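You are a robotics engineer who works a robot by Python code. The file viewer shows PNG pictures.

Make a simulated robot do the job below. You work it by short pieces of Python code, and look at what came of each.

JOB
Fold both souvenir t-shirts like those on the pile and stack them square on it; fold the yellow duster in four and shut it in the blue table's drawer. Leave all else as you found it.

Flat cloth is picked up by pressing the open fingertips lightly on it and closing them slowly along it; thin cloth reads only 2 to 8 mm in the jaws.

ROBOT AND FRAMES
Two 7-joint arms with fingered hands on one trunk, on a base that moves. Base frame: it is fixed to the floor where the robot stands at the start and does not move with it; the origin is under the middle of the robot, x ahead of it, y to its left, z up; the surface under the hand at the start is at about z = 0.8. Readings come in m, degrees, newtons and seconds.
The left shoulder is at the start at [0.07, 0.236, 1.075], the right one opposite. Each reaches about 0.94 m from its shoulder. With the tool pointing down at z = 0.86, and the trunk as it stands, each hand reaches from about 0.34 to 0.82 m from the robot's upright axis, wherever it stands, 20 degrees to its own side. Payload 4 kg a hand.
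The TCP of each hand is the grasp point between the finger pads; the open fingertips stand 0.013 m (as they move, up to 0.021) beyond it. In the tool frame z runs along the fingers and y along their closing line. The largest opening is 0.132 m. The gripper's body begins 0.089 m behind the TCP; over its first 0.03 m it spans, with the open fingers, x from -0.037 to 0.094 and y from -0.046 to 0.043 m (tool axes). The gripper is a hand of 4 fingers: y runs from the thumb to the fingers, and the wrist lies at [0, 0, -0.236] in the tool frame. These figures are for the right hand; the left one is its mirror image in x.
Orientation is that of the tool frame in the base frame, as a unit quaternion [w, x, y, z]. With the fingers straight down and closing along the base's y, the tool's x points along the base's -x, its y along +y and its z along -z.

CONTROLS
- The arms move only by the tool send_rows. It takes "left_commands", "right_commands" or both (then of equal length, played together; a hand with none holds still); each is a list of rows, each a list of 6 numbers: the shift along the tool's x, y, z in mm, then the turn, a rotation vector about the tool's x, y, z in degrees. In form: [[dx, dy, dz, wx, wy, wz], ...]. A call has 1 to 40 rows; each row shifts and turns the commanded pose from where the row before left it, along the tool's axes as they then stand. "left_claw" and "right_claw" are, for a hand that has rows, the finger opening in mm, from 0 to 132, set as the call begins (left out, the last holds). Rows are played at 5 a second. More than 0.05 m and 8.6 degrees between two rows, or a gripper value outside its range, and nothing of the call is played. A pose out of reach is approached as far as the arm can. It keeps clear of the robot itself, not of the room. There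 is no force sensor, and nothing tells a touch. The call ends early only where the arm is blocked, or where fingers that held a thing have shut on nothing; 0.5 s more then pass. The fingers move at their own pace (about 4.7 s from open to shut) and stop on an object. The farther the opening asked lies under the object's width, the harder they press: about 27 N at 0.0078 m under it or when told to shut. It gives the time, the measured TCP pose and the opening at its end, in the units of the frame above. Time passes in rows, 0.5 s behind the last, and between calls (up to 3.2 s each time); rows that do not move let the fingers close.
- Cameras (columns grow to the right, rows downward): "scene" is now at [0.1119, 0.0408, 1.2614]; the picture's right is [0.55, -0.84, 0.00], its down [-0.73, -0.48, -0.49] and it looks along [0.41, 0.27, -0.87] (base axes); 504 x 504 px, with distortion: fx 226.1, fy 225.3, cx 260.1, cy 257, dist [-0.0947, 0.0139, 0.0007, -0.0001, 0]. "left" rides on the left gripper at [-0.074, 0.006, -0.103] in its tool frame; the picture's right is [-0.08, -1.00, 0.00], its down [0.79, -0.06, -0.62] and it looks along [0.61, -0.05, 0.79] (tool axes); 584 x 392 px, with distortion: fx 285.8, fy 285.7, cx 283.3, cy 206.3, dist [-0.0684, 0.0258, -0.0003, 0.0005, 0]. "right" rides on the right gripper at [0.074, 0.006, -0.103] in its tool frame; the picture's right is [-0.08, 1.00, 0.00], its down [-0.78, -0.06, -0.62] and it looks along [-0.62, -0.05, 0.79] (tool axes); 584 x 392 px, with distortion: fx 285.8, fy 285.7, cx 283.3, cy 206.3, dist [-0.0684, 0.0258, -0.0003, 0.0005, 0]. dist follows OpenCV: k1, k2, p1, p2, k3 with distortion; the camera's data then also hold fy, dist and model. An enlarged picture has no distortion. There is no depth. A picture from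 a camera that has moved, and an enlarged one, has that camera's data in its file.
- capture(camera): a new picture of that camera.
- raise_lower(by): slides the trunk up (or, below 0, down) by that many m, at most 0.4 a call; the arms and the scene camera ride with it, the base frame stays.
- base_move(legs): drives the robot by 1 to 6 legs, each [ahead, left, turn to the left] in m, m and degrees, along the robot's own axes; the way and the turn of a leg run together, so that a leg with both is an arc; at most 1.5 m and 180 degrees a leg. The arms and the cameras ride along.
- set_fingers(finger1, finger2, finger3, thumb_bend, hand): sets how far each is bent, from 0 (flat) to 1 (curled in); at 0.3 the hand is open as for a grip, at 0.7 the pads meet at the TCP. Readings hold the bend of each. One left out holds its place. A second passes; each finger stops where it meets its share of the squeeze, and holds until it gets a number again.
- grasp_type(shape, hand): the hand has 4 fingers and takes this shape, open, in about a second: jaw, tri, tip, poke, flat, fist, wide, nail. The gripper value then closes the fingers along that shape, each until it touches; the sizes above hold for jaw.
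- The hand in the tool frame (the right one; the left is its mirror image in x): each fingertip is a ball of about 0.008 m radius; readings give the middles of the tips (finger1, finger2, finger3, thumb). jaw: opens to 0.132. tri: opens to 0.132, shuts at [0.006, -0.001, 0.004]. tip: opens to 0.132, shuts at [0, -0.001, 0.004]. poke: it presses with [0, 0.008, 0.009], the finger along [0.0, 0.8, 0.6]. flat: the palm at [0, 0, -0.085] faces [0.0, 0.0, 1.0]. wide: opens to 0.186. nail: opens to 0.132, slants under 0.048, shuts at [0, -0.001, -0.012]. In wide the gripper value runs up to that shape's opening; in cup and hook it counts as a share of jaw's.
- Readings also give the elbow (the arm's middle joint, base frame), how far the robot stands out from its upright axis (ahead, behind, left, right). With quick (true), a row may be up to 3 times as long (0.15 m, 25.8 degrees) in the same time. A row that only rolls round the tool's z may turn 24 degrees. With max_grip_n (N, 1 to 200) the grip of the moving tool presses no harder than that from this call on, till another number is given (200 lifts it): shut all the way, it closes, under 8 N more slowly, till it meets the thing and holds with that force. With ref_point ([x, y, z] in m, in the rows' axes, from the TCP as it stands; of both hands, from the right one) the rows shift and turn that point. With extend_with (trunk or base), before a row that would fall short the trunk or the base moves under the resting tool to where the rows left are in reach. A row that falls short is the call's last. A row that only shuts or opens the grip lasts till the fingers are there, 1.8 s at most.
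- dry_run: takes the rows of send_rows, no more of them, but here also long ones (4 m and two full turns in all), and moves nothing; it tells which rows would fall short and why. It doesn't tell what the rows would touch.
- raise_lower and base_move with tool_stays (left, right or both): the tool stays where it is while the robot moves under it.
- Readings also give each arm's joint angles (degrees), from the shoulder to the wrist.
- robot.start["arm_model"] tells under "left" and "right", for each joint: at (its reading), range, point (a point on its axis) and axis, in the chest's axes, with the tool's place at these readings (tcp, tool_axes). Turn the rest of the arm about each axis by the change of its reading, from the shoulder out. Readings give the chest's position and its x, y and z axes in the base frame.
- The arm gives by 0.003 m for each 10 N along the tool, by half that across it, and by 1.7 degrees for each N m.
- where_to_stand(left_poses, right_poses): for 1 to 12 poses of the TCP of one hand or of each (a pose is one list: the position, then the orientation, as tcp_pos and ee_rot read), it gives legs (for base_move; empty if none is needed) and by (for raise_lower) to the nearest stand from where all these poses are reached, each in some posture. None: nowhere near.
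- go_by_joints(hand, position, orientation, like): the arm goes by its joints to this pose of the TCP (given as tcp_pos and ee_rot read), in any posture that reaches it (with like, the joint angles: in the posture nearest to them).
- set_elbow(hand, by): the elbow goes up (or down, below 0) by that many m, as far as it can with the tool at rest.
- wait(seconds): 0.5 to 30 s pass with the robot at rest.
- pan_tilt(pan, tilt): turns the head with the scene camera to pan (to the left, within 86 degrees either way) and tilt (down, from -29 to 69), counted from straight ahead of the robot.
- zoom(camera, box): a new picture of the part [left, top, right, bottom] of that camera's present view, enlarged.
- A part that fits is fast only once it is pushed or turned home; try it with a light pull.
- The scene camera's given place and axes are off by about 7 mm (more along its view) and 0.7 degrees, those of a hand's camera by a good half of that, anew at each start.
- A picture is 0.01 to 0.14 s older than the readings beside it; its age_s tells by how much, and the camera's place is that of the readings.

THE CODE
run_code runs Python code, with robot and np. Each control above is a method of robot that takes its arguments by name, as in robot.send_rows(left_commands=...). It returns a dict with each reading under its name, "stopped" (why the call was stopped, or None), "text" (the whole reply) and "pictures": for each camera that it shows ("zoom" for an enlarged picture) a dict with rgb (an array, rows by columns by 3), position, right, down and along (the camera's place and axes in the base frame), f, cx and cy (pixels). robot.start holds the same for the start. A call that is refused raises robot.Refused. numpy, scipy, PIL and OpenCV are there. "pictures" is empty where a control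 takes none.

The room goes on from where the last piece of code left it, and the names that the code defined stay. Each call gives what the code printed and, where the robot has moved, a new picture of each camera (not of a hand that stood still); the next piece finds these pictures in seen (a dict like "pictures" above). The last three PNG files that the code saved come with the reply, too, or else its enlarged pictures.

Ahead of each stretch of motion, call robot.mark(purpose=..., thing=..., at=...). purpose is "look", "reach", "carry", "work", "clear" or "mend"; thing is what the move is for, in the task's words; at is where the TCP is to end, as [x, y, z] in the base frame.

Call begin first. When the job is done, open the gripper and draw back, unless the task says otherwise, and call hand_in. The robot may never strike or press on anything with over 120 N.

Request:
begin()

```text
The code runs in /workdir/runs/start0.
t: 0.0
left_tcp_pos: [0.3184, 0.4629, 0.8973]
left_ee_rot: [0.002, 0.0, 1.0, 0.002]
left_opening: 0.1319
left_shape: jaw
left_bend: [0.3, 0.3, 0.3, 0.3]
left_fingertips: [[-0.0229, 0.0738, 0.0051], [-0.0004, 0.0747, 0.0053], [0.0232, 0.074, 0.0044], [-0.0005, -0.0766, 0.004]]
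left_joint angles: [18.9, 125.9, -16.2, 131.3, -70.3, 28.3, -144.7]
left_elbow: [0.0349, 0.522, 1.2709]
right_tcp_pos: [0.5551, 0.046, 0.9167]
right_ee_rot: [-0.004, -0.002, 1.0, 0.002]
right_opening: 0.1319
right_shape: jaw
right_bend: [0.3, 0.3, 0.3, 0.3]
right_fingertips: [[0.0226, 0.0743, 0.0045], [0.0007, 0.0734, 0.005], [-0.023, 0.0741, 0.0048], [0.0, -0.0754, 0.0039]]
right_joint angles: [125.9, -4.1, -118.9, 75.1, -68.7, 42.8, 77.9]
right_elbow: [0.3579, -0.1829, 1.2651]
trunk travel left (down, up): [-0.555, 0.385]
robot x, y, heading: [-0.001, -0.0004, -0.1]
stands out: [0.61, 0.29, 0.61, 0.3]
chest position: [0.0028, 0.0021, 1.0753]
chest axes: [[1.0, 0.0, -0.0027], [0.0, 1.0, -0.002], [0.0027, 0.002, 1.0]]
head pan, tilt: [33.2, 60.6]
at 0 s; pictures: scene, right, left
```

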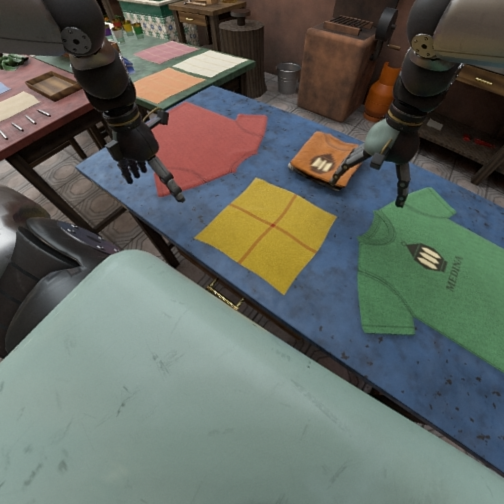

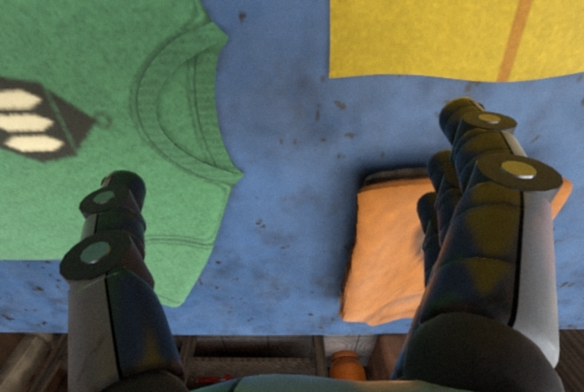

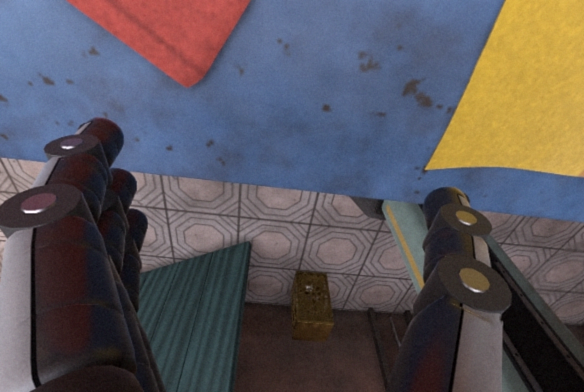

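```python
import numpy as np, cv2, json
from PIL import Image
s=robot.start
print(s.keys())
print(s['arm_model'])
for k,p in s['pictures'].items():
    print(k,{a:b for a,b in p.items() if a!='rgb'})
r=robot.zoom(camera='scene',box=[270,110,390,230])
print({a:b for a,b in r['pictures']['zoom'].items() if a!='rgb'})
Image.fromarray(r['pictures']['zoom']['rgb']).save('z1.png')
r=robot.zoom(camera='scene',box=[60,60,300,300])
Image.fromarray(r['pictures']['zoom']['rgb']).save('z2.png')
r=robot.zoom(camera='scene',box=[304,160,504,360])
Image.fromarray(r['pictures']['zoom']['rgb']).save('z3.png')
```

```text
dict_keys(['stopped', 'text', 't', 'left_tcp_pos', 'left_ee_rot', 'left_opening', 'left_shape', 'left_bend', 'left_fingertips', 'left_joint angles', 'left_elbow', 'right_tcp_pos', 'right_ee_rot', 'right_opening', 'right_shape', 'right_bend', 'right_fingertips', 'right_joint angles', 'right_elbow', 'trunk travel left (down, up)', 'robot x, y, heading', 'stands out', 'chest position', 'chest axes', 'head pan, tilt', 'pictures', 'arm_model'])
{'left': {'at': [18.92, 125.95, -16.25, 131.29, -70.28, 28.32, -144.75], 'range': [[-66.0, 170.0], [-23.0, 147.0], [-147.0, 147.0], [2.0, 144.0], [-84.0, 84.0], [-115.0, 115.0], [-172.0, 172.0]], 'point': [[0.0671, 0.1601, 0.0008], [0.0671, 0.2334, 0.0009], [0.0471, 0.3176, 0.0589], [0.0313, 0.5193, 0.1973], [0.2891, 0.4269, 0.1307], [0.3112, 0.4578, 0.0621], [0.3117, 0.4582, 0.0071]], 'axis': [[0.0, -1.0, -0.002], [0.9451, -0.0006, 0.3268], [0.1919, -0.8084, -0.5564], [-0.0104, 0.5653, -0.8249], [-0.5034, -0.7157, -0.4841], [-0.8168, 0.5769, -0.0035], [-0.0092, -0.007, 0.9999]], 'slides': [False, False, False, False, False, False, False], 'tcp': [0.3134, 0.4594, -0.1743], 'tool_axes': [[-1.0, -0.0004, -0.0092], [-0.0005, 1.0, 0.007],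 [0.0092, 0.007, -0.9999]]}, 'right': {'at': [125.93, -4.09, -118.89, 75.11, -68.7, 42.78, 77.91], 'range': [[-66.0, 170.0], [-23.0, 147.0], [-147.0, 147.0], [2.0, 144.0], [-84.0, 84.0], [-115.0, 115.0], [-172.0, 172.0]], 'point': [[0.0671, -0.1644, 0.0001], [0.0671, -0.2376, 0.0], [0.1511, -0.2303, 0.0612], [0.3544, -0.1858, 0.1908], [0.4984, 0.051, 0.1391], [0.5505, 0.0405, 0.0814], [0.5504, 0.0409, 0.0264]], 'axis': [[0.0, -1.0, -0.002], [0.589, 0.0016, -0.8081], [0.8061, 0.0702, 0.5876], [-0.5436, 0.4805, 0.6883], [0.7189, -0.1568, 0.6772], [0.2062, 0.9785, 0.0076], [-0.0011, 0.008, -1.0]], 'slides': [False, False, False, False, False, False, False], 'tcp': [0.5502, 0.0423, -0.155], 'tool_axes': [[-1.0, -0.0032, 0.001], [-0.0032, 1.0, 0.008], [-0.0011, 0.008, -1.0]]}}
scene {'position': array([0.1119, 0.0408, 1.2614]), 'right': array([ 5.473e-01, -8.369e-01,  2.000e-04]), 'down': array([-0.7307, -0.478 , -0.4874]), 'along': array([ 0.4081,  0.2666, -0.8732]), 'f': 226.1, 'cx': 260.1, 'cy': 257.0, 'fy': 225.3, 'dist': array([-0.0947,  0.0139,  0.0007, -0.0001,  0.    ]), 'model': 'radial', 'age_s': 0.036}
right {'position': array([0.4817, 0.05  , 1.0213]), 'right': array([0.0742, 0.9972, 0.0051]), 'down': array([ 0.7889, -0.0618,  0.6113]), 'along': array([ 0.6099, -0.0414, -0.7914]), 'f': 285.8, 'cx': 283.3, 'cy': 206.3, 'fy': 285.7, 'dist': array([-0.0684,  0.0258, -0.0003,  0.0005,  0.    ]), 'model': 'radial', 'age_s': 0.02}
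left {'position': array([0.3923, 0.4692, 1.0002]), 'right': array([ 0.078 , -0.997 , -0.0045]), 'down': array([-0.7872, -0.0644,  0.6134]), 'along': array([-0.6118, -0.0443, -0.7898]), 'f': 285.8, 'cx': 283.3, 'cy': 206.3, 'fy': 285.7, 'dist': array([-0.0684,  0.0258, -0.0003,  0.0005,  0.    ]), 'model': 'radial', 'age_s': 0.024}
{'position': array([0.1119, 0.0408, 1.2614]), 'right': array([ 5.473e-01, -8.369e-01,  2.000e-04]), 'down': array([-0.7307, -0.478 , -0.4874]), 'along': array([ 0.4081,  0.2666, -0.8732]), 'f': 861.3, 'cx': -34.2, 'cy': 607.4, 'age_s': 0.036}
at 0 s; pictures: z1.png, z2.png, z3.png
```

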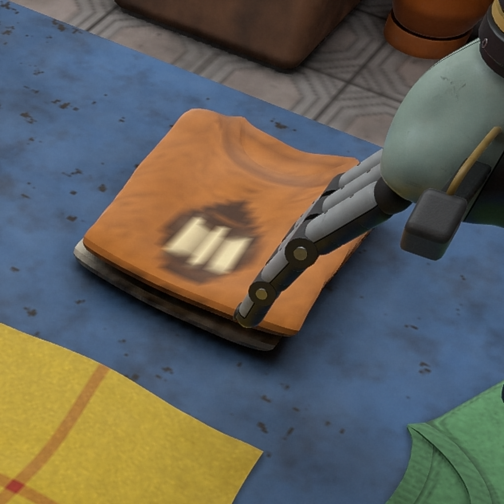

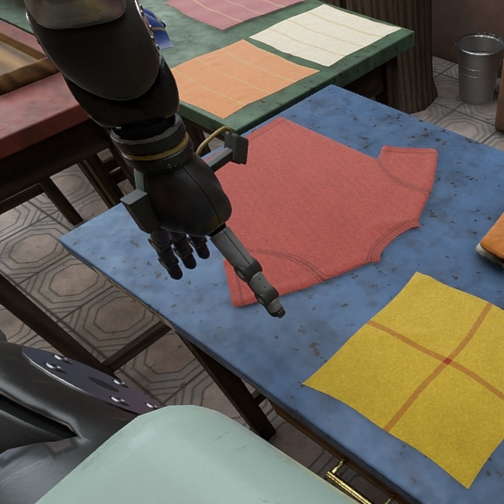

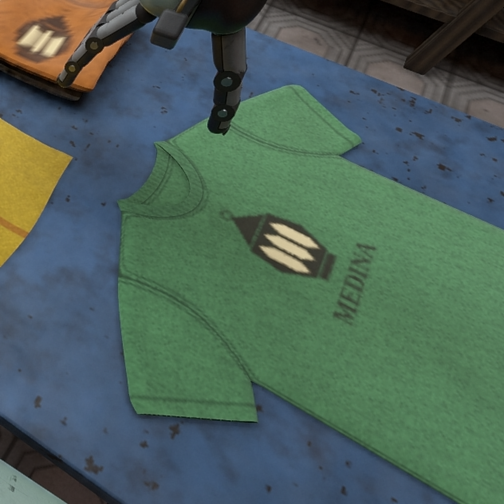

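```python
def cam_model(p):
    K=np.array([[p['f'],0,p['cx']],[0,p.get('fy',p['f']),p['cy']],[0,0,1.]])
    d=np.array(p.get('dist',np.zeros(5)),float)
    R=np.array([p['right'],p['down'],p['along']],float)
    # orthonormalise
    U,_,Vt=np.linalg.svd(R); R=U@Vt
    return K,d,R,np.array(p['position'],float)
def ray(p,uv):
    K,d,R,c=cam_model(p)
    uv=np.array(uv,float).reshape(-1,1,2)
    n=cv2.undistortPointsIter(uv,K,d,None,None,(cv2.TERM_CRITERIA_COUNT|cv2.TERM_CRITERIA_EPS,100,1e-9)).reshape(-1,2)
    v=np.c_[n,np.ones(len(n))]@R
    return c,v/np.linalg.norm(v,axis=1,keepdims=True)
def bp(p,uv,z=0.8):
    c,v=ray(p,uv)
    return c+v*((z-c[2])/v[:,2])[:,None]
def proj(p,P):
    K,d,R,c=cam_model(p)
    P=np.array(P,float).reshape(-1,3)
    Q=(P-c)@R.T
    x=Q[:,0]/Q[:,2]; y=Q[:,1]/Q[:,2]
    r2=x*x+y*y
    k=1+d[0]*r2+d[1]*r2*r2+d[4]*r2**3
    xd=x*k+2*d[2]*x*y+d[3]*(r2+2*x*x); yd=y*k+d[2]*(r2+2*y*y)+2*d[3]*x*y
    uv=np.c_[K[0,0]*xd+K[0,2],K[1,1]*yd+K[1,2]]
    uv[(Q[:,2]<=0.01)|(r2>4.5)]=-1e4
    return uv
def ortho(p,xr=(0.15,0.95),yr=(-0.8,1.0),z=0.8,res=0.002,grid=0.1):
    xs=np.arange(xr[1],xr[0],-res); ys=np.arange(yr[1],yr[0],-res)
    X,Y=np.meshgrid(xs,ys,indexing='ij')
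    uv=proj(p,np.c_[X.ravel(),Y.ravel(),np.full(X.size,z)]).astype(np.float32).reshape(X.shape+(2,))
    im=cv2.remap(np.ascontiguousarray(p['rgb']),uv[...,0],uv[...,1],cv2.INTER_LINEAR)
    if grid: im=addgrid(im,xr,yr,res,grid)
    return im
def addgrid(im,xr,yr,res,grid):
    im=im.copy(); ov=im.copy()
    for x in np.arange(np.ceil(xr[0]/grid)*grid,xr[1],grid):
        i=int(round((xr[1]-x)/res)); cv2.line(ov,(0,i),(im.shape[1],i),(255,255,255),1)
    for y in np.arange(np.ceil(yr[0]/grid)*grid,yr[1],grid):
        j=int(round((yr[1]-y)/res)); cv2.line(ov,(j,0),(j,im.shape[0]),(255,255,255),1)
    im=cv2.addWeighted(im,0.7,ov,0.3,0)
    for x in np.arange(np.ceil(xr[0]/grid)*grid,xr[1],grid):
        i=int(round((xr[1]-x)/res)); cv2.putText(im,'%.2f'%x,(2,i-2),0,0.4,(255,255,255),1)
    for y in np.arange(np.ceil(yr[0]/grid)*grid,yr[1],grid):
        j=int(round((yr[1]-y)/res)); cv2.putText(im,'%.2f'%y,(j+2,12),0,0.4,(255,255,255),1)
    return im
def save(im,n): Image.fromarray(im).save(n)
P0=dict(robot.start['pictures'])
# keep sharp tiles of the present view
def tiles(boxes,cam='scene'):
    return [robot.zoom(camera=cam,box=b)['pictures']['zoom'] for b in boxes]
T0=tiles([[60,60,230,230],[170,60,340,230],[170,150,340,320],[270,110,390,230],[330,170,504,344]])
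robot.mark(purpose='look',thing='the shirts on the table',at=list(robot.start['right_tcp_pos']))
r=robot.pan_tilt(pan=-20,tilt=52)
print(r['text'])
P1=robot.capture(camera='scene')['pictures']['scene']
save(ortho(P0['scene']),'o0.png'); save(ortho(P1),'o1.png')
```

```text
t: 1.6
left_tcp_pos: [0.3186, 0.4633, 0.8972]
left_ee_rot: [0.002, 0.0, 1.0, 0.001]
left_opening: 0.1319
left_shape: jaw
left_bend: [0.3, 0.3, 0.3, 0.3]
left_fingertips: [[-0.0229, 0.0738, 0.0051], [-0.0004, 0.0747, 0.0053], [0.0232, 0.074, 0.0044], [-0.0005, -0.0766, 0.004]]
left_joint angles: [18.8, 125.9, -16.3, 131.1, -70.3, 28.4, -144.9]
left_elbow: [0.0349, 0.522, 1.2709]
right_tcp_pos: [0.5546, 0.0459, 0.9168]
right_ee_rot: [-0.004, -0.002, 1.0, 0.002]
right_opening: 0.1319
right_shape: jaw
right_bend: [0.3, 0.3, 0.3, 0.3]
right_fingertips: [[0.0226, 0.0743, 0.0045], [0.0007, 0.0734, 0.005], [-0.023, 0.0741, 0.0048], [0.0, -0.0754, 0.0039]]
right_joint angles: [126.0, -4.1, -118.9, 75.1, -68.8, 42.9, 77.9]
right_elbow: [0.3579, -0.1829, 1.2651]
trunk travel left (down, up): [-0.555, 0.385]
robot x, y, heading: [-0.001, -0.0004, -0.1]
stands out: [0.61, 0.29, 0.61, 0.3]
chest position: [0.0028, 0.0021, 1.0752]
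chest axes: [[1.0, 0.0, -0.0027], [0.0, 1.0, -0.002], [0.0027, 0.002, 1.0]]
head pan, tilt: [-20.0, 52.1]
at 2 s; pictures: scene, o0.png, o1.png
```

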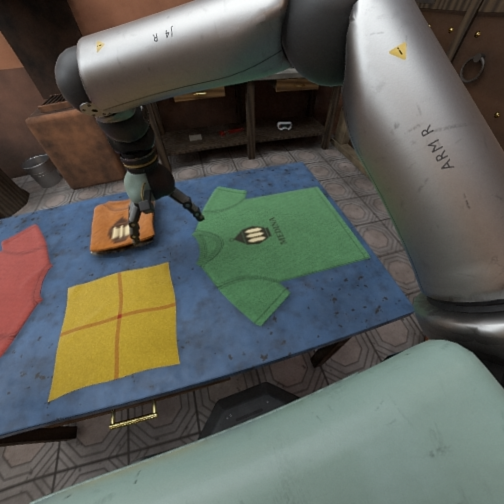

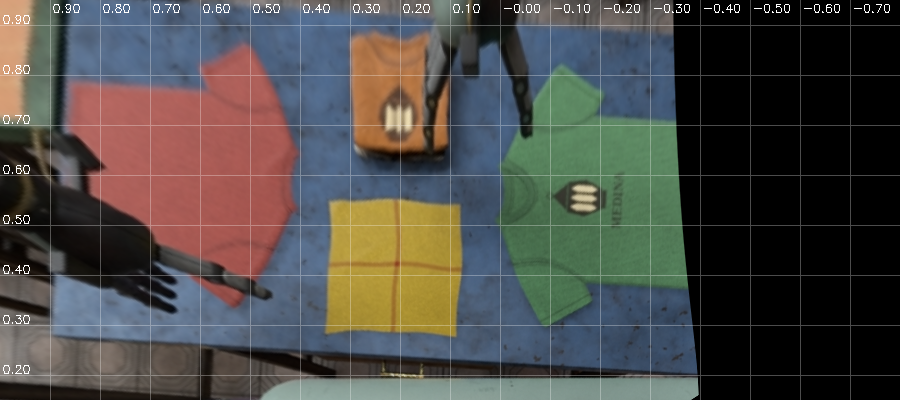

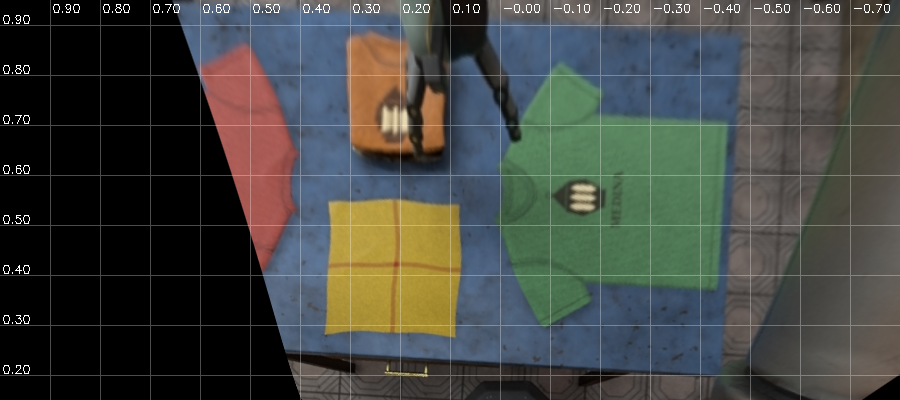

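```python
T1=tiles([[180,170,390,340],[80,185,170,275],[95,385,175,445],[30,250,200,420]])
for i,t in enumerate(T1): save(t['rgb'],f't{i}.png')
save(T1[0]['rgb'],'a.png');save(T1[1]['rgb'],'b.png');save(T1[2]['rgb'],'c.png')
```

```text
at 2 s; pictures: a.png, b.png, c.png
```

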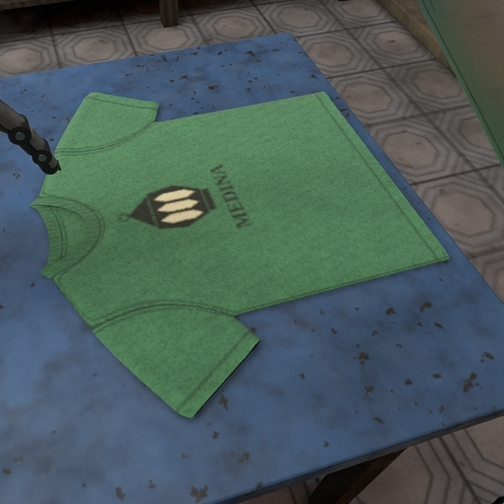

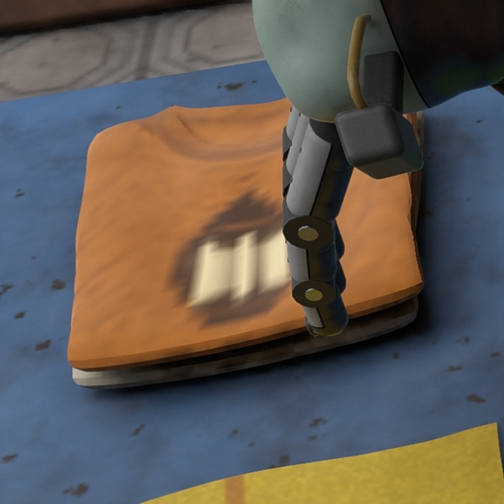

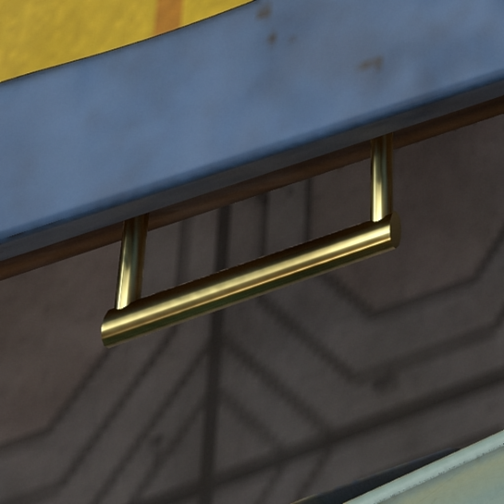

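```python
def tri(obs):
    A=np.zeros((3,3));b=np.zeros(3);L=[]
    for p,uv in obs:
        c,v=ray(p,[uv]);v=v[0];M=np.eye(3)-np.outer(v,v);A+=M;b+=M@c;L.append((c,M))
    X=np.linalg.solve(A,b)
    return X,[float(np.linalg.norm(M@(X-c))) for c,M in L]
np.set_printoptions(precision=4,suppress=True)
print('yellow far right',tri([(P0['right'],(329,78)),(P0['scene'],(337,216)),(P1,(168,263))]))
print('yellow near left',tri([(P0['left'],(426,170)),(P0['scene'],(194,238)),(P1,(48,401))]))
print('red sleeve',tri([(P0['left'],(190,87)),(P0['scene'],(156.5,194.5))]))
print('collar',tri([(P0['right'],(243,175)),(T1[0],(31,206))]))
print('collar',tri([(P0['right'],(229,38)),(T1[0],(41,272))]))
print('pile corner',tri([(P0['right'],(359,188)),(T1[1],(423,285))]))
print('pile corner',tri([(P0['right'],(342,320)),(T1[1],(422,110))]))
save(cv2.resize(P0['right']['rgb'],None,fx=2,fy=2,interpolation=cv2.INTER_CUBIC),'a.png')
save(T0[3]['rgb'],'b.png')
z=robot.zoom(camera='right',box=[320,140,520,340])['pictures']['zoom'];save(z['rgb'],'c.png');ZR0=z
```

```text
yellow far right (array([0.5339, 0.0801, 0.8069]), [0.0005899406110429301, 0.0023788051453916105, 0.002908099606056293])
yellow near left (array([0.2831, 0.347 , 0.802 ]), [0.0023370111772562084, 0.0005753129866683399, 0.001904835237770657])
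red sleeve (array([0.3346, 0.529 , 0.8089]), [0.0031922426659870807, 0.003192242665987235])
collar (array([0.6118, 0.0055, 0.8033]), [3.350369498002109e-05, 3.350369498000004e-05])
collar (array([0.5042, 0.0125, 0.8062]), [0.0008459339560126294, 0.0008459339560126087])
pile corner (array([0.6036, 0.0977, 0.8466]), [0.0003261048922004596, 0.00032610489220043513])
pile corner (array([0.6081, 0.0653, 0.9473]), [0.0037991286925671826, 0.00379912869256717])
at 2 s; pictures: a.png, b.png, c.png
```

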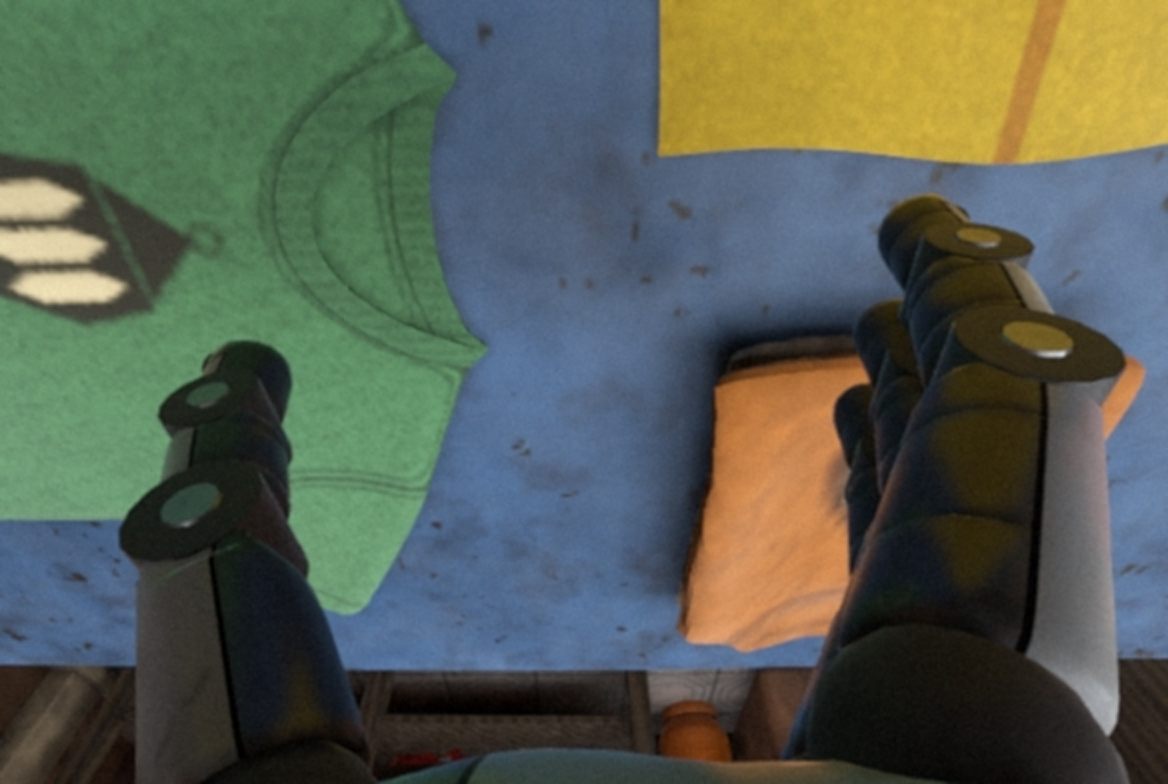

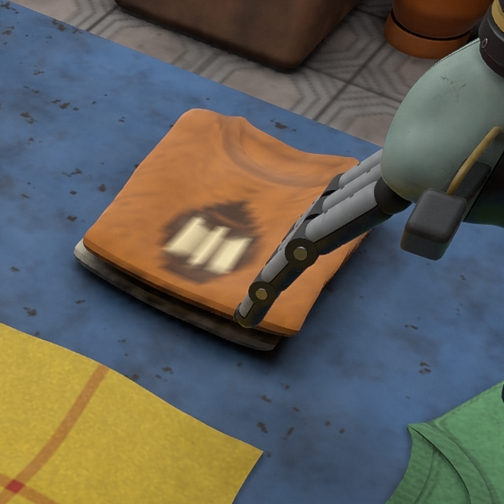

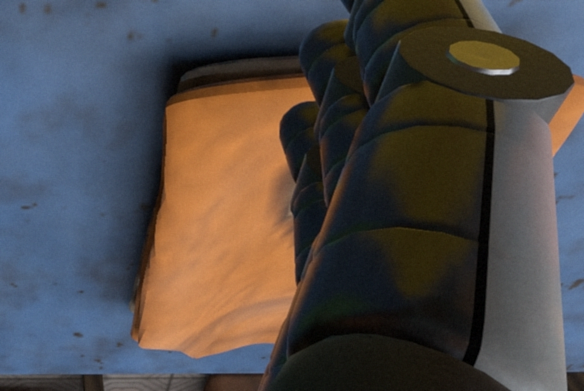

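```python
save(ortho(T1[0],(0.25,0.9),(-0.5,0.1),z=0.804,res=0.0007,grid=0.05),'a.png')
a=ortho(T1[1],(0.55,0.9),(0.03,0.35),z=0.842,res=0.0007,grid=0.05);b=ortho(T0[3],(0.55,0.9),(0.03,0.35),z=0.842,res=0.0007,grid=0.05);c=ortho(P0['right'],(0.55,0.9),(0.03,0.35),z=0.842,res=0.0007,grid=0.05)
save(np.hstack([a,b,c]),'b.png')
save(ortho(T0[0],(0.25,0.95),(0.35,0.95),z=0.804,res=0.0008,grid=0.05),'c.png')
```

```text
at 2 s; pictures: a.png, b.png, c.png
```

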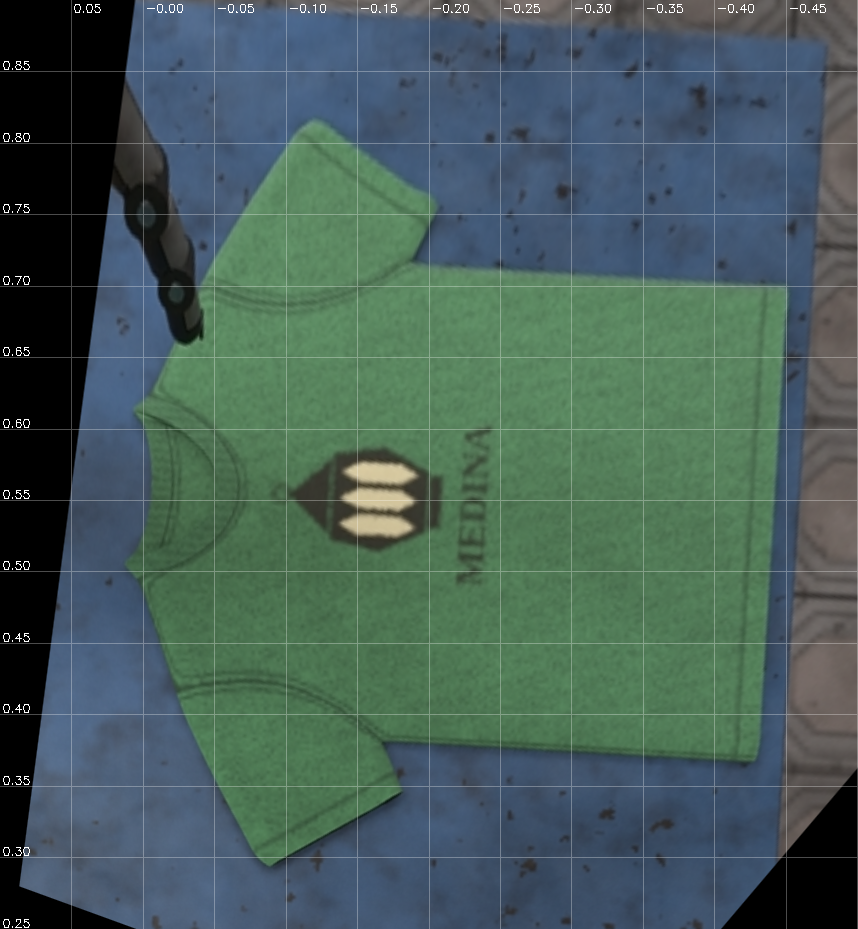

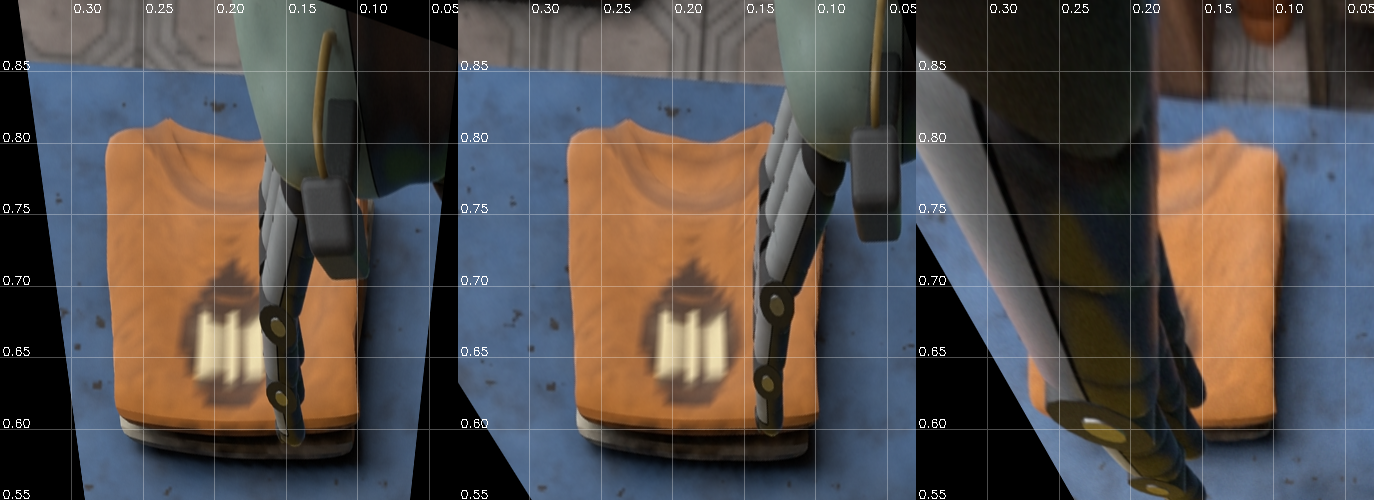

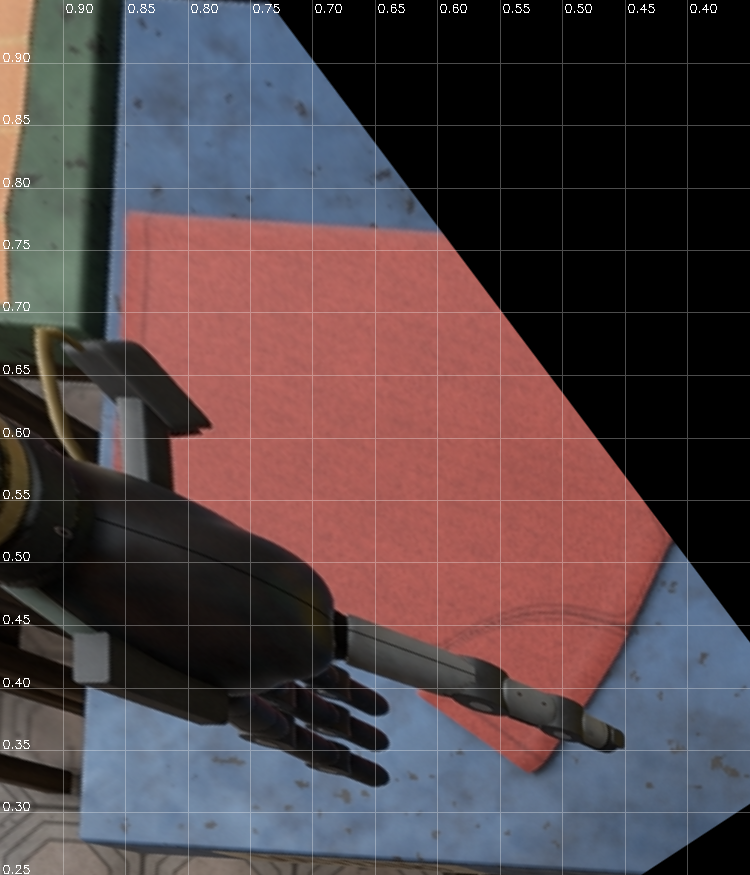

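```python
robot.mark(purpose='look',thing='the red t-shirt and the floor beside the table',at=list(robot.start['left_tcp_pos']))
r=robot.pan_tilt(pan=62,tilt=52)
P2=robot.capture(camera='scene')['pictures']['scene']
save(cv2.resize(P2['rgb'],None,fx=2,fy=2,interpolation=cv2.INTER_CUBIC),'a.png')
save(ortho(P2,(-0.4,1.0),(0.0,1.6),z=0.804,res=0.002),'b.png')
save(ortho(P0['left'],(-0.6,0.7),(-0.2,1.4),z=0.0,res=0.002),'c.png')
```

```text
at 4 s; pictures: scene, a.png, b.png, c.png
```

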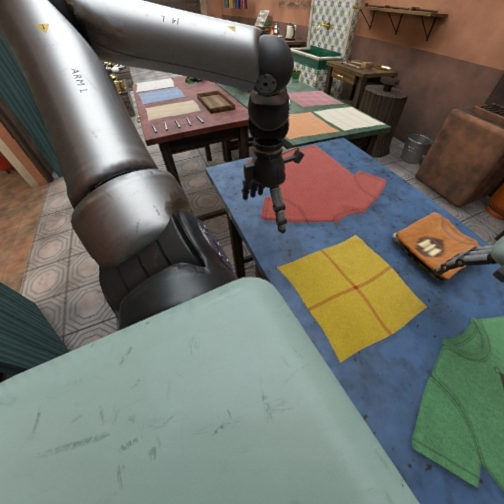

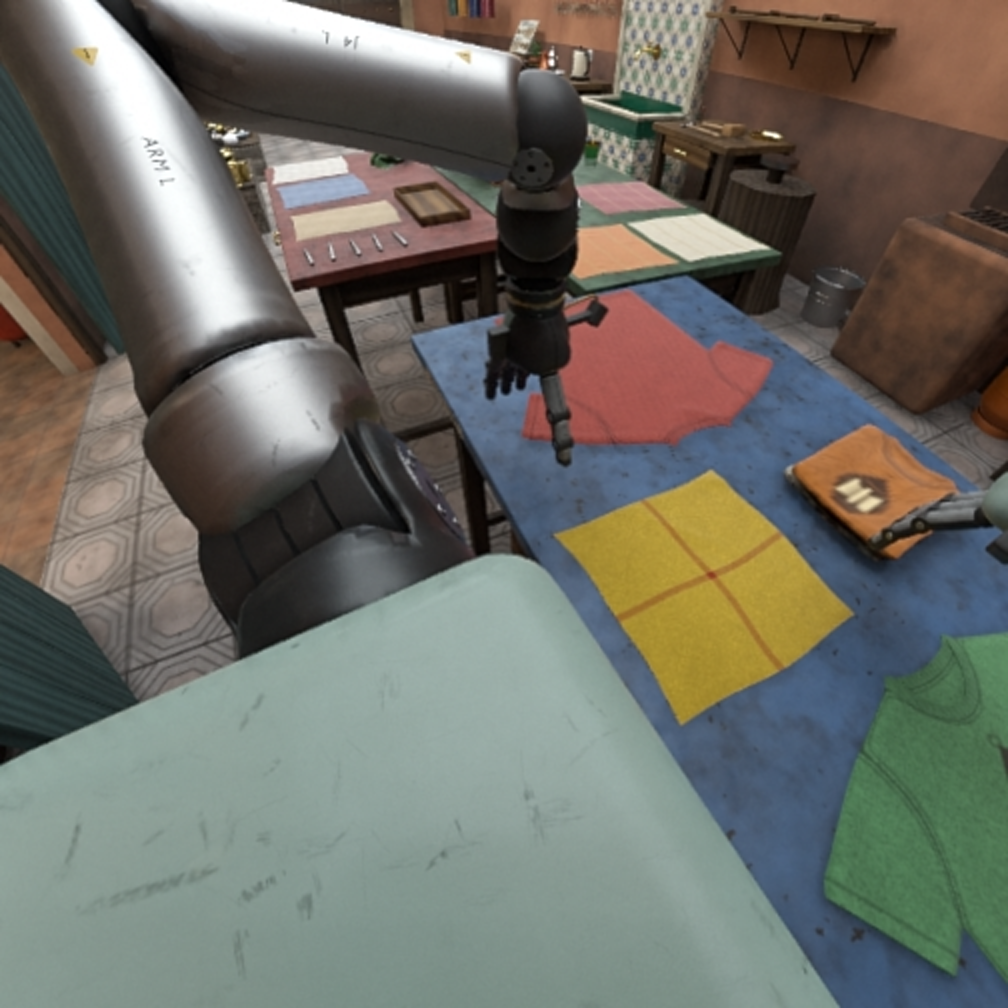

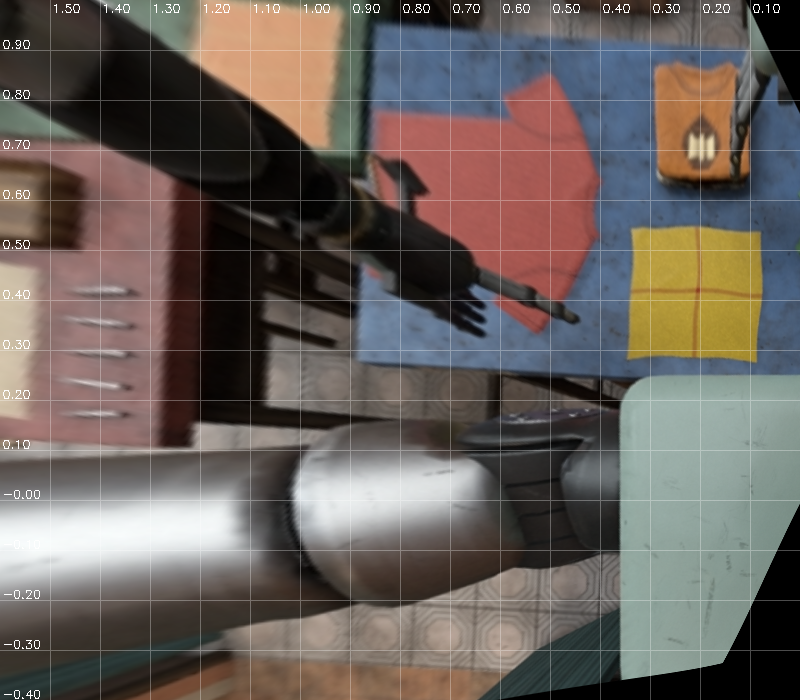

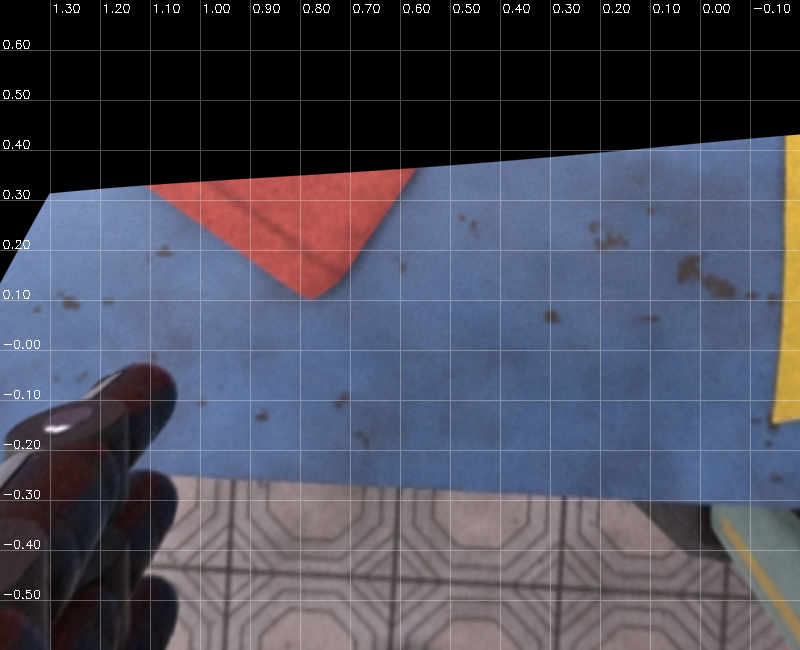

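```python
print('teal corner floor',bp(P0['left'],[(250,242),(235,390),(140,272)],0.0))
print('teal P2',bp(P2,[(34,302),(0,281),(68,354),(0,375)],0.0))
print(tri([(P0['left'],(250,242)),(P2,(34,302))]))
for z in (0.15,0.25,0.35): print(z,bp(P1,[(200,433),(218,402),(266,383),(299,397)],z))
T2=tiles([[190,150,300,290],[0,230,170,400],[250,130,400,250]])
save(T2[0]['rgb'],'a.png');save(T2[1]['rgb'],'b.png');save(T2[2]['rgb'],'c.png')
import os; print(os.cpu_count())
try:
    import numba; print('numba')
except Exception as e: print(e)
```

```text
teal corner floor [[-0.6178  0.5591  0.    ]
 [-2.5945  0.6948  0.    ]
 [-0.9077  1.1697  0.    ]]
teal P2 [[-0.9755  1.3228  0.    ]
 [-1.2595  1.6554  0.    ]
 [-0.7465  0.8401  0.    ]
 [-1.1354  0.8901  0.    ]]
(array([-0.202 ,  0.5346,  0.6551]), [0.17449773362444, 0.17449773362443993])
0.15 [[ 0.1743  0.2157  0.15  ]
 [ 0.2621  0.1162  0.15  ]
 [ 0.2643 -0.1059  0.15  ]
 [ 0.1605 -0.2203  0.15  ]]
0.25 [[ 0.1702  0.1943  0.25  ]
 [ 0.2502  0.1037  0.25  ]
 [ 0.2522 -0.0986  0.25  ]
 [ 0.1577 -0.2029  0.25  ]]
0.35 [[ 0.1661  0.1728  0.35  ]
 [ 0.2383  0.0911  0.35  ]
 [ 0.2401 -0.0914  0.35  ]
 [ 0.1548 -0.1855  0.35  ]]
2
No module named 'numba'
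at 4 s; pictures: a.png, b.png, c.png
```

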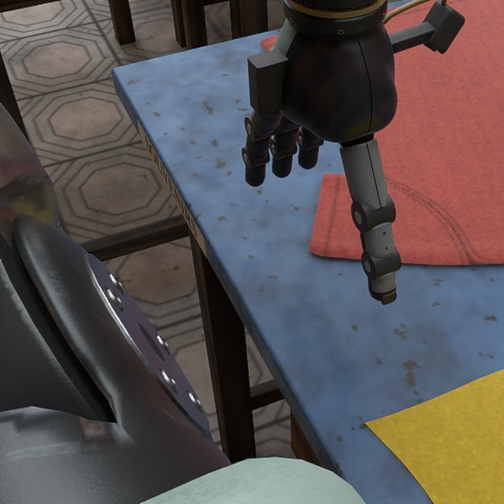

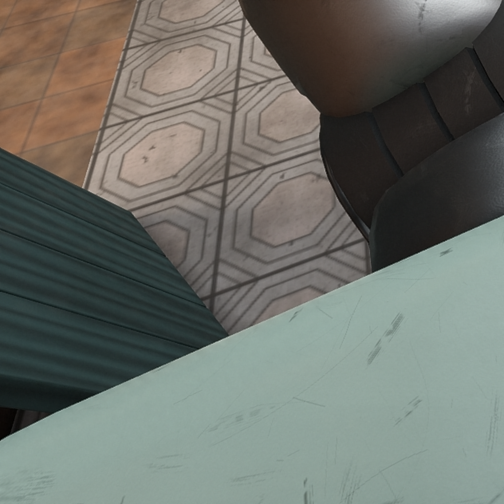

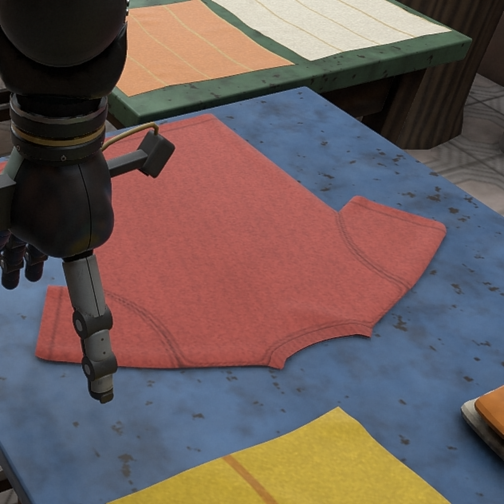

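```python
save(robot.zoom(camera='right',box=[110,10,290,200])['pictures']['zoom']['rgb'],'a.png')
save(robot.zoom(camera='left',box=[110,0,270,107])['pictures']['zoom']['rgb'],'b.png')
save(robot.zoom(camera='scene',box=[404,310,504,410])['pictures']['zoom']['rgb'],'c.png')
```

```text
at 4 s; pictures: a.png, b.png, c.png
```

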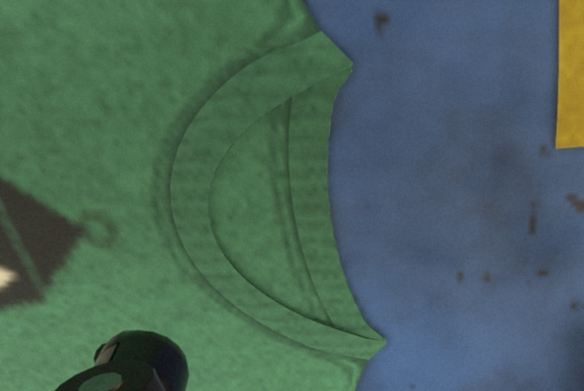

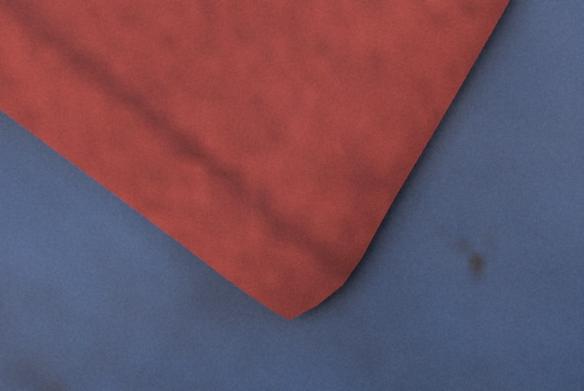

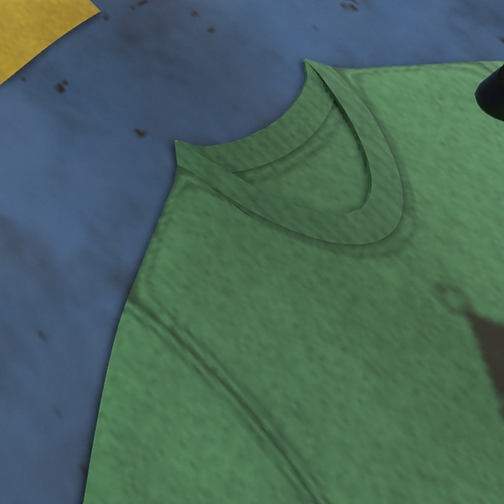

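```python
from scipy.spatial.transform import Rotation as Rot, Slerp
from scipy.optimize import least_squares
def q2R(q): return Rot.from_quat([q[1],q[2],q[3],q[0]]).as_matrix()
def R2q(R):
    x,y,z,w=Rot.from_matrix(R).as_quat(); return [float(w),float(x),float(y),float(z)]
def rv(axis,deg): 
    a=np.array(axis,float); return Rot.from_rotvec(a/np.linalg.norm(a)*np.radians(deg)).as_matrix()
def Rdown(yaw,lean=0,leandir=0):
    # yaw: heading of the tool's y (thumb->fingers); lean: fingertips point toward heading leandir by this many degrees
    y=np.array([np.cos(np.radians(yaw)),np.sin(np.radians(yaw)),0]);z=np.array([0,0,-1.]);R=np.c_[np.cross(y,z),y,z]
    d=np.array([np.cos(np.radians(leandir)),np.sin(np.radians(leandir)),0])
    return rv(np.cross(z,d),lean)@R
AM=robot.start['arm_model']
def fk(h,q):
    m=AM[h];R=np.eye(3);t=np.zeros(3);pts=[]
    for i in range(7):
        p=np.array(m['point'][i]);pts.append(R@p+t)
        Ri=rv(m['axis'][i],q[i]-m['at'][i]);t=R@(p-Ri@p)+t;R=R@Ri
    return R@np.array(m['tcp'])+t,R@np.array(m['tool_axes']).T,np.array(pts)
def ik(h,p,R,q0,chest=(0,0,1.075),head=0):
    Rb=rv([0,0,1],head);p=Rb.T@(np.array(p)-np.array(chest));R=Rb.T@R
    rg=np.array(AM[h]['range']);mid=rg.mean(1);hw=(rg[:,1]-rg[:,0])/2
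    def f(q):
        a,b,_=fk(h,q)
        return np.r_[(a-p)*100,Rot.from_matrix(b@R.T).as_rotvec()*30,0.05*((q-mid)/hw)**3]
    s=least_squares(f,np.clip(q0,rg[:,0]+1,rg[:,1]-1),bounds=(rg[:,0],rg[:,1]))
    e=f(s.x);return s.x,np.linalg.norm(e[:3])*10,np.degrees(np.linalg.norm(e[3:6])/30)
print(fk('left',AM['left']['at'])[:2])
qs={h:np.array(AM[h]['at']) for h in AM}
for cz in (1.075,1.225):
  for yaw in (0,180):
    for h,y in (('left',0.2),('right',-0.13)):
        for x,lean in ((0.36,0),(0.6,0),(0.6,-45),(0.76,0),(0.83,25)):
            q,e,a=ik(h,(x,y,0.82),Rdown(yaw,lean,0),qs[h],(0,0,cz))
            print(cz,yaw,h,x,lean,q.round(0),round(e,1),round(a,1),fk(h,q)[2][3].round(2))
```

```text
(array([ 0.3134,  0.4594, -0.1743]), array([[-1.    , -0.0005,  0.0092],
       [-0.0004,  1.    ,  0.007 ],
       [-0.0092,  0.007 , -0.9999]]))
1.075 0 left 0.36 0 [ -38.  147.   41.  142.  -50.   14. -172.] 11.9 2.7 [0.27 0.4  0.23]
1.075 0 left 0.6 0 [ -53.  147.   51.  117.  -59.    8. -172.] 84.7 22.1 [0.32 0.4  0.17]
1.075 0 left 0.6 -45 [ -62.  147.   21.   76.   -2.   84. -172.] 86.3 38.2 [0.34 0.41 0.12]
1.075 0 left 0.76 0 [ -53.  147.   41.  100.  -40.   13. -172.] 128.3 37.2 [0.32 0.4  0.16]
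1.075 0 left 0.83 25 [ -61.  147.   51.  104.  -51.  -18. -172.] 150.9 33.3 [0.34 0.4  0.13]
1.075 0 right 0.36 0 [103.  42. -95. 129. -84.  15. 172.] 34.0 7.6 [ 0.34 -0.44  0.06]
1.075 0 right 0.6 0 [ 114.   17. -122.   81.  -70.   26.  152.] 0.0 0.0 [ 0.38 -0.31  0.12]
1.075 0 right 0.6 -45 [ 108.   -2. -147.   53.  -84.   75.  124.] 62.9 14.6 [ 0.4  -0.21  0.08]
1.075 0 right 0.76 0 [ 102.   -7. -147.   27.  -63.   55.  134.] 20.5 4.3 [ 0.41 -0.18  0.05]
1.075 0 right 0.83 25 [  98.   -4. -130.   23.  -56.   25.  131.] 0.0 0.0 [ 0.41 -0.19  0.03]
1.075 180 left 0.36 0 [-44. 140.  47. 140. -59.  15.   1.] 0.0 0.0 [0.27 0.44 0.19]
1.075 180 left 0.6 0 [-66. 147.  62.  90. -72.  19. -34.] 16.9 3.3 [0.35 0.4  0.11]
1.075 180 left 0.6 -45 [-66. 147.  55.  82. -83.  49. -46.] 110.0 23.5 [0.35 0.4  0.11]
1.075 180 left 0.76 0 [-66. 147.  56.  78. -58.  20. -42.] 86.4 15.5 [0.35 0.4  0.11]
1.075 180 left 0.83 25 [-66. 147.  51.  80. -40.   4. -40.] 79.5 10.5 [0.35 0.4  0.11]
1.075 180 right 0.36 0 [ 125.   31. -116.  137.  -64.   15.   12.] 0.0 0.0 [ 0.33 -0.39  0.17]
1.075 180 right 0.6 0 [ 116.   16. -126.   82.  -66.   29.  -26.] 0.0 0.0 [ 0.38 -0.31  0.14]
1.075 180 right 0.6 -45 [ 108.   -2. -147.   53.  -84.   75.  -56.] 62.9 14.6 [ 0.4  -0.21  0.08]
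1.075 180 right 0.76 0 [ 102.   -7. -147.   27.  -63.   55.  -46.] 20.4 4.3 [ 0.41 -0.18  0.05]
1.075 180 right 0.83 25 [  99.   -4. -131.   26.  -55.   26.  -46.] 0.0 0.0 [ 0.41 -0.19  0.03]
1.225 0 left 0.36 0 [ -66.  147.   42.  138.  -54.  -11. -172.] 26.6 5.6 [0.35 0.4  0.1 ]
1.225 0 left 0.6 0 [ -66.  147.   46.  116.  -53.   -5. -172.] 101.2 24.2 [0.35 0.4  0.11]
1.225 0 left 0.6 -45 [ -66.  147.   21.   86.  -11.   61. -172.] 119.4 40.2 [0.35 0.41 0.1 ]
1.225 0 left 0.76 0 [ -66.  147.   40.   98.  -36.    3. -172.] 148.5 38.9 [0.35 0.41 0.1 ]
1.225 0 left 0.83 25 [ -66.  147.   42.  102.  -38.  -18. -172.] 181.5 35.4 [0.35 0.4  0.1 ]
1.225 0 right 0.36 0 [ 75.  39. -93. 124. -84. -15. 172.] 15.1 3.7 [ 0.35 -0.43 -0.08]
1.225 0 right 0.6 0 [  93.   18. -114.   73.  -69.    9.  147.] 0.0 0.0 [ 0.41 -0.32  0.  ]
1.225 0 right 0.6 -45 [  91.   -4. -147.   41.  -76.   68.  128.] 61.5 14.2 [ 0.41 -0.2  -0.02]
1.225 0 right 0.76 0 [  87.   -7. -147.   20.  -52.   48.  139.] 24.3 4.7 [ 0.41 -0.18 -0.04]
1.225 0 right 0.83 25 [  82.   -8. -147.   14.  -37.   30.  145.] 2.8 0.4 [ 0.4  -0.17 -0.07]
1.225 180 left 0.36 0 [  98.   44. -121.  131.  -67.  -12.   -7.] 0.0 0.0 [0.33 0.46 0.02]
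1.225 180 left 0.6 0 [-66. 147.  39.  99. -43.  13. -27.] 55.5 7.8 [0.35 0.41 0.1 ]
1.225 180 left 0.6 -45 [-66. 147.  37.  89. -53.  46. -32.] 137.1 26.6 [0.35 0.41 0.1 ]
1.225 180 left 0.76 0 [-66. 147.  38.  86. -36.  17. -33.] 131.9 17.0 [0.35 0.41 0.1 ]
1.225 180 left 0.83 25 [  65.    6.  -26.   23.  -36.  -53. -133.] 0.0 0.0 [ 0.39  0.25 -0.12]
1.225 180 right 0.36 0 [  99.   29. -121.  128.  -64.   -9.    5.] 0.0 0.0 [ 0.38 -0.38  0.04]
1.225 180 right 0.6 0 [  96.   17. -119.   74.  -65.   12.  -31.] 0.0 0.0 [ 0.41 -0.31  0.02]
1.225 180 right 0.6 -45 [  91.   -4. -147.   41.  -76.   68.  -52.] 61.4 14.1 [ 0.41 -0.2  -0.02]
1.225 180 right 0.76 0 [  87.   -7. -147.   20.  -52.   48.  -41.] 24.3 4.6 [ 0.41 -0.18 -0.04]
1.225 180 right 0.83 25 [  82.   -8. -147.   14.  -37.   30.  -35.] 2.8 0.4 [ 0.4  -0.17 -0.07]
at 4 s; pictures: none, as the robot has not moved
```

```python
def xz(p,uvs):
    c,v=ray(p,uvs);return c,(v[:,0]/-v[:,2])
for p,u in ((P0['scene'],[(200,290),(350,393),(450,455)]),(P1,[(100,480),(250,414),(380,354)]),(P2,[(300,330),(340,394),(390,478)])):
    print(xz(p,u))
save(ortho(T2[2],(0.28,0.95),(0.35,0.95),z=0.804,res=0.0007,grid=0.05),'a.png')
print(bp(T2[0],[(112,68),(340,470)],0.801), bp(T2[0],[(192,240),(228,460)],0.5))
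save(robot.zoom(camera='left',box=[350,180,584,392])['pictures']['zoom']['rgb'],'b.png')
```

```text
(array([0.1119, 0.0408, 1.2614]), array([0.1623, 0.1466, 0.1461]))
(array([ 0.1286, -0.0249,  1.2727]), array([0.0066, 0.0396, 0.0476]))
(array([0.091 , 0.0732, 1.2726]), array([0.3247, 0.3187, 0.3048]))
[[0.281  0.8891 0.801 ]
 [0.2479 0.3203 0.801 ]] [[0.3505 0.9178 0.5   ]
 [0.2404 0.5506 0.5   ]]
at 4 s; pictures: a.png, b.png
```

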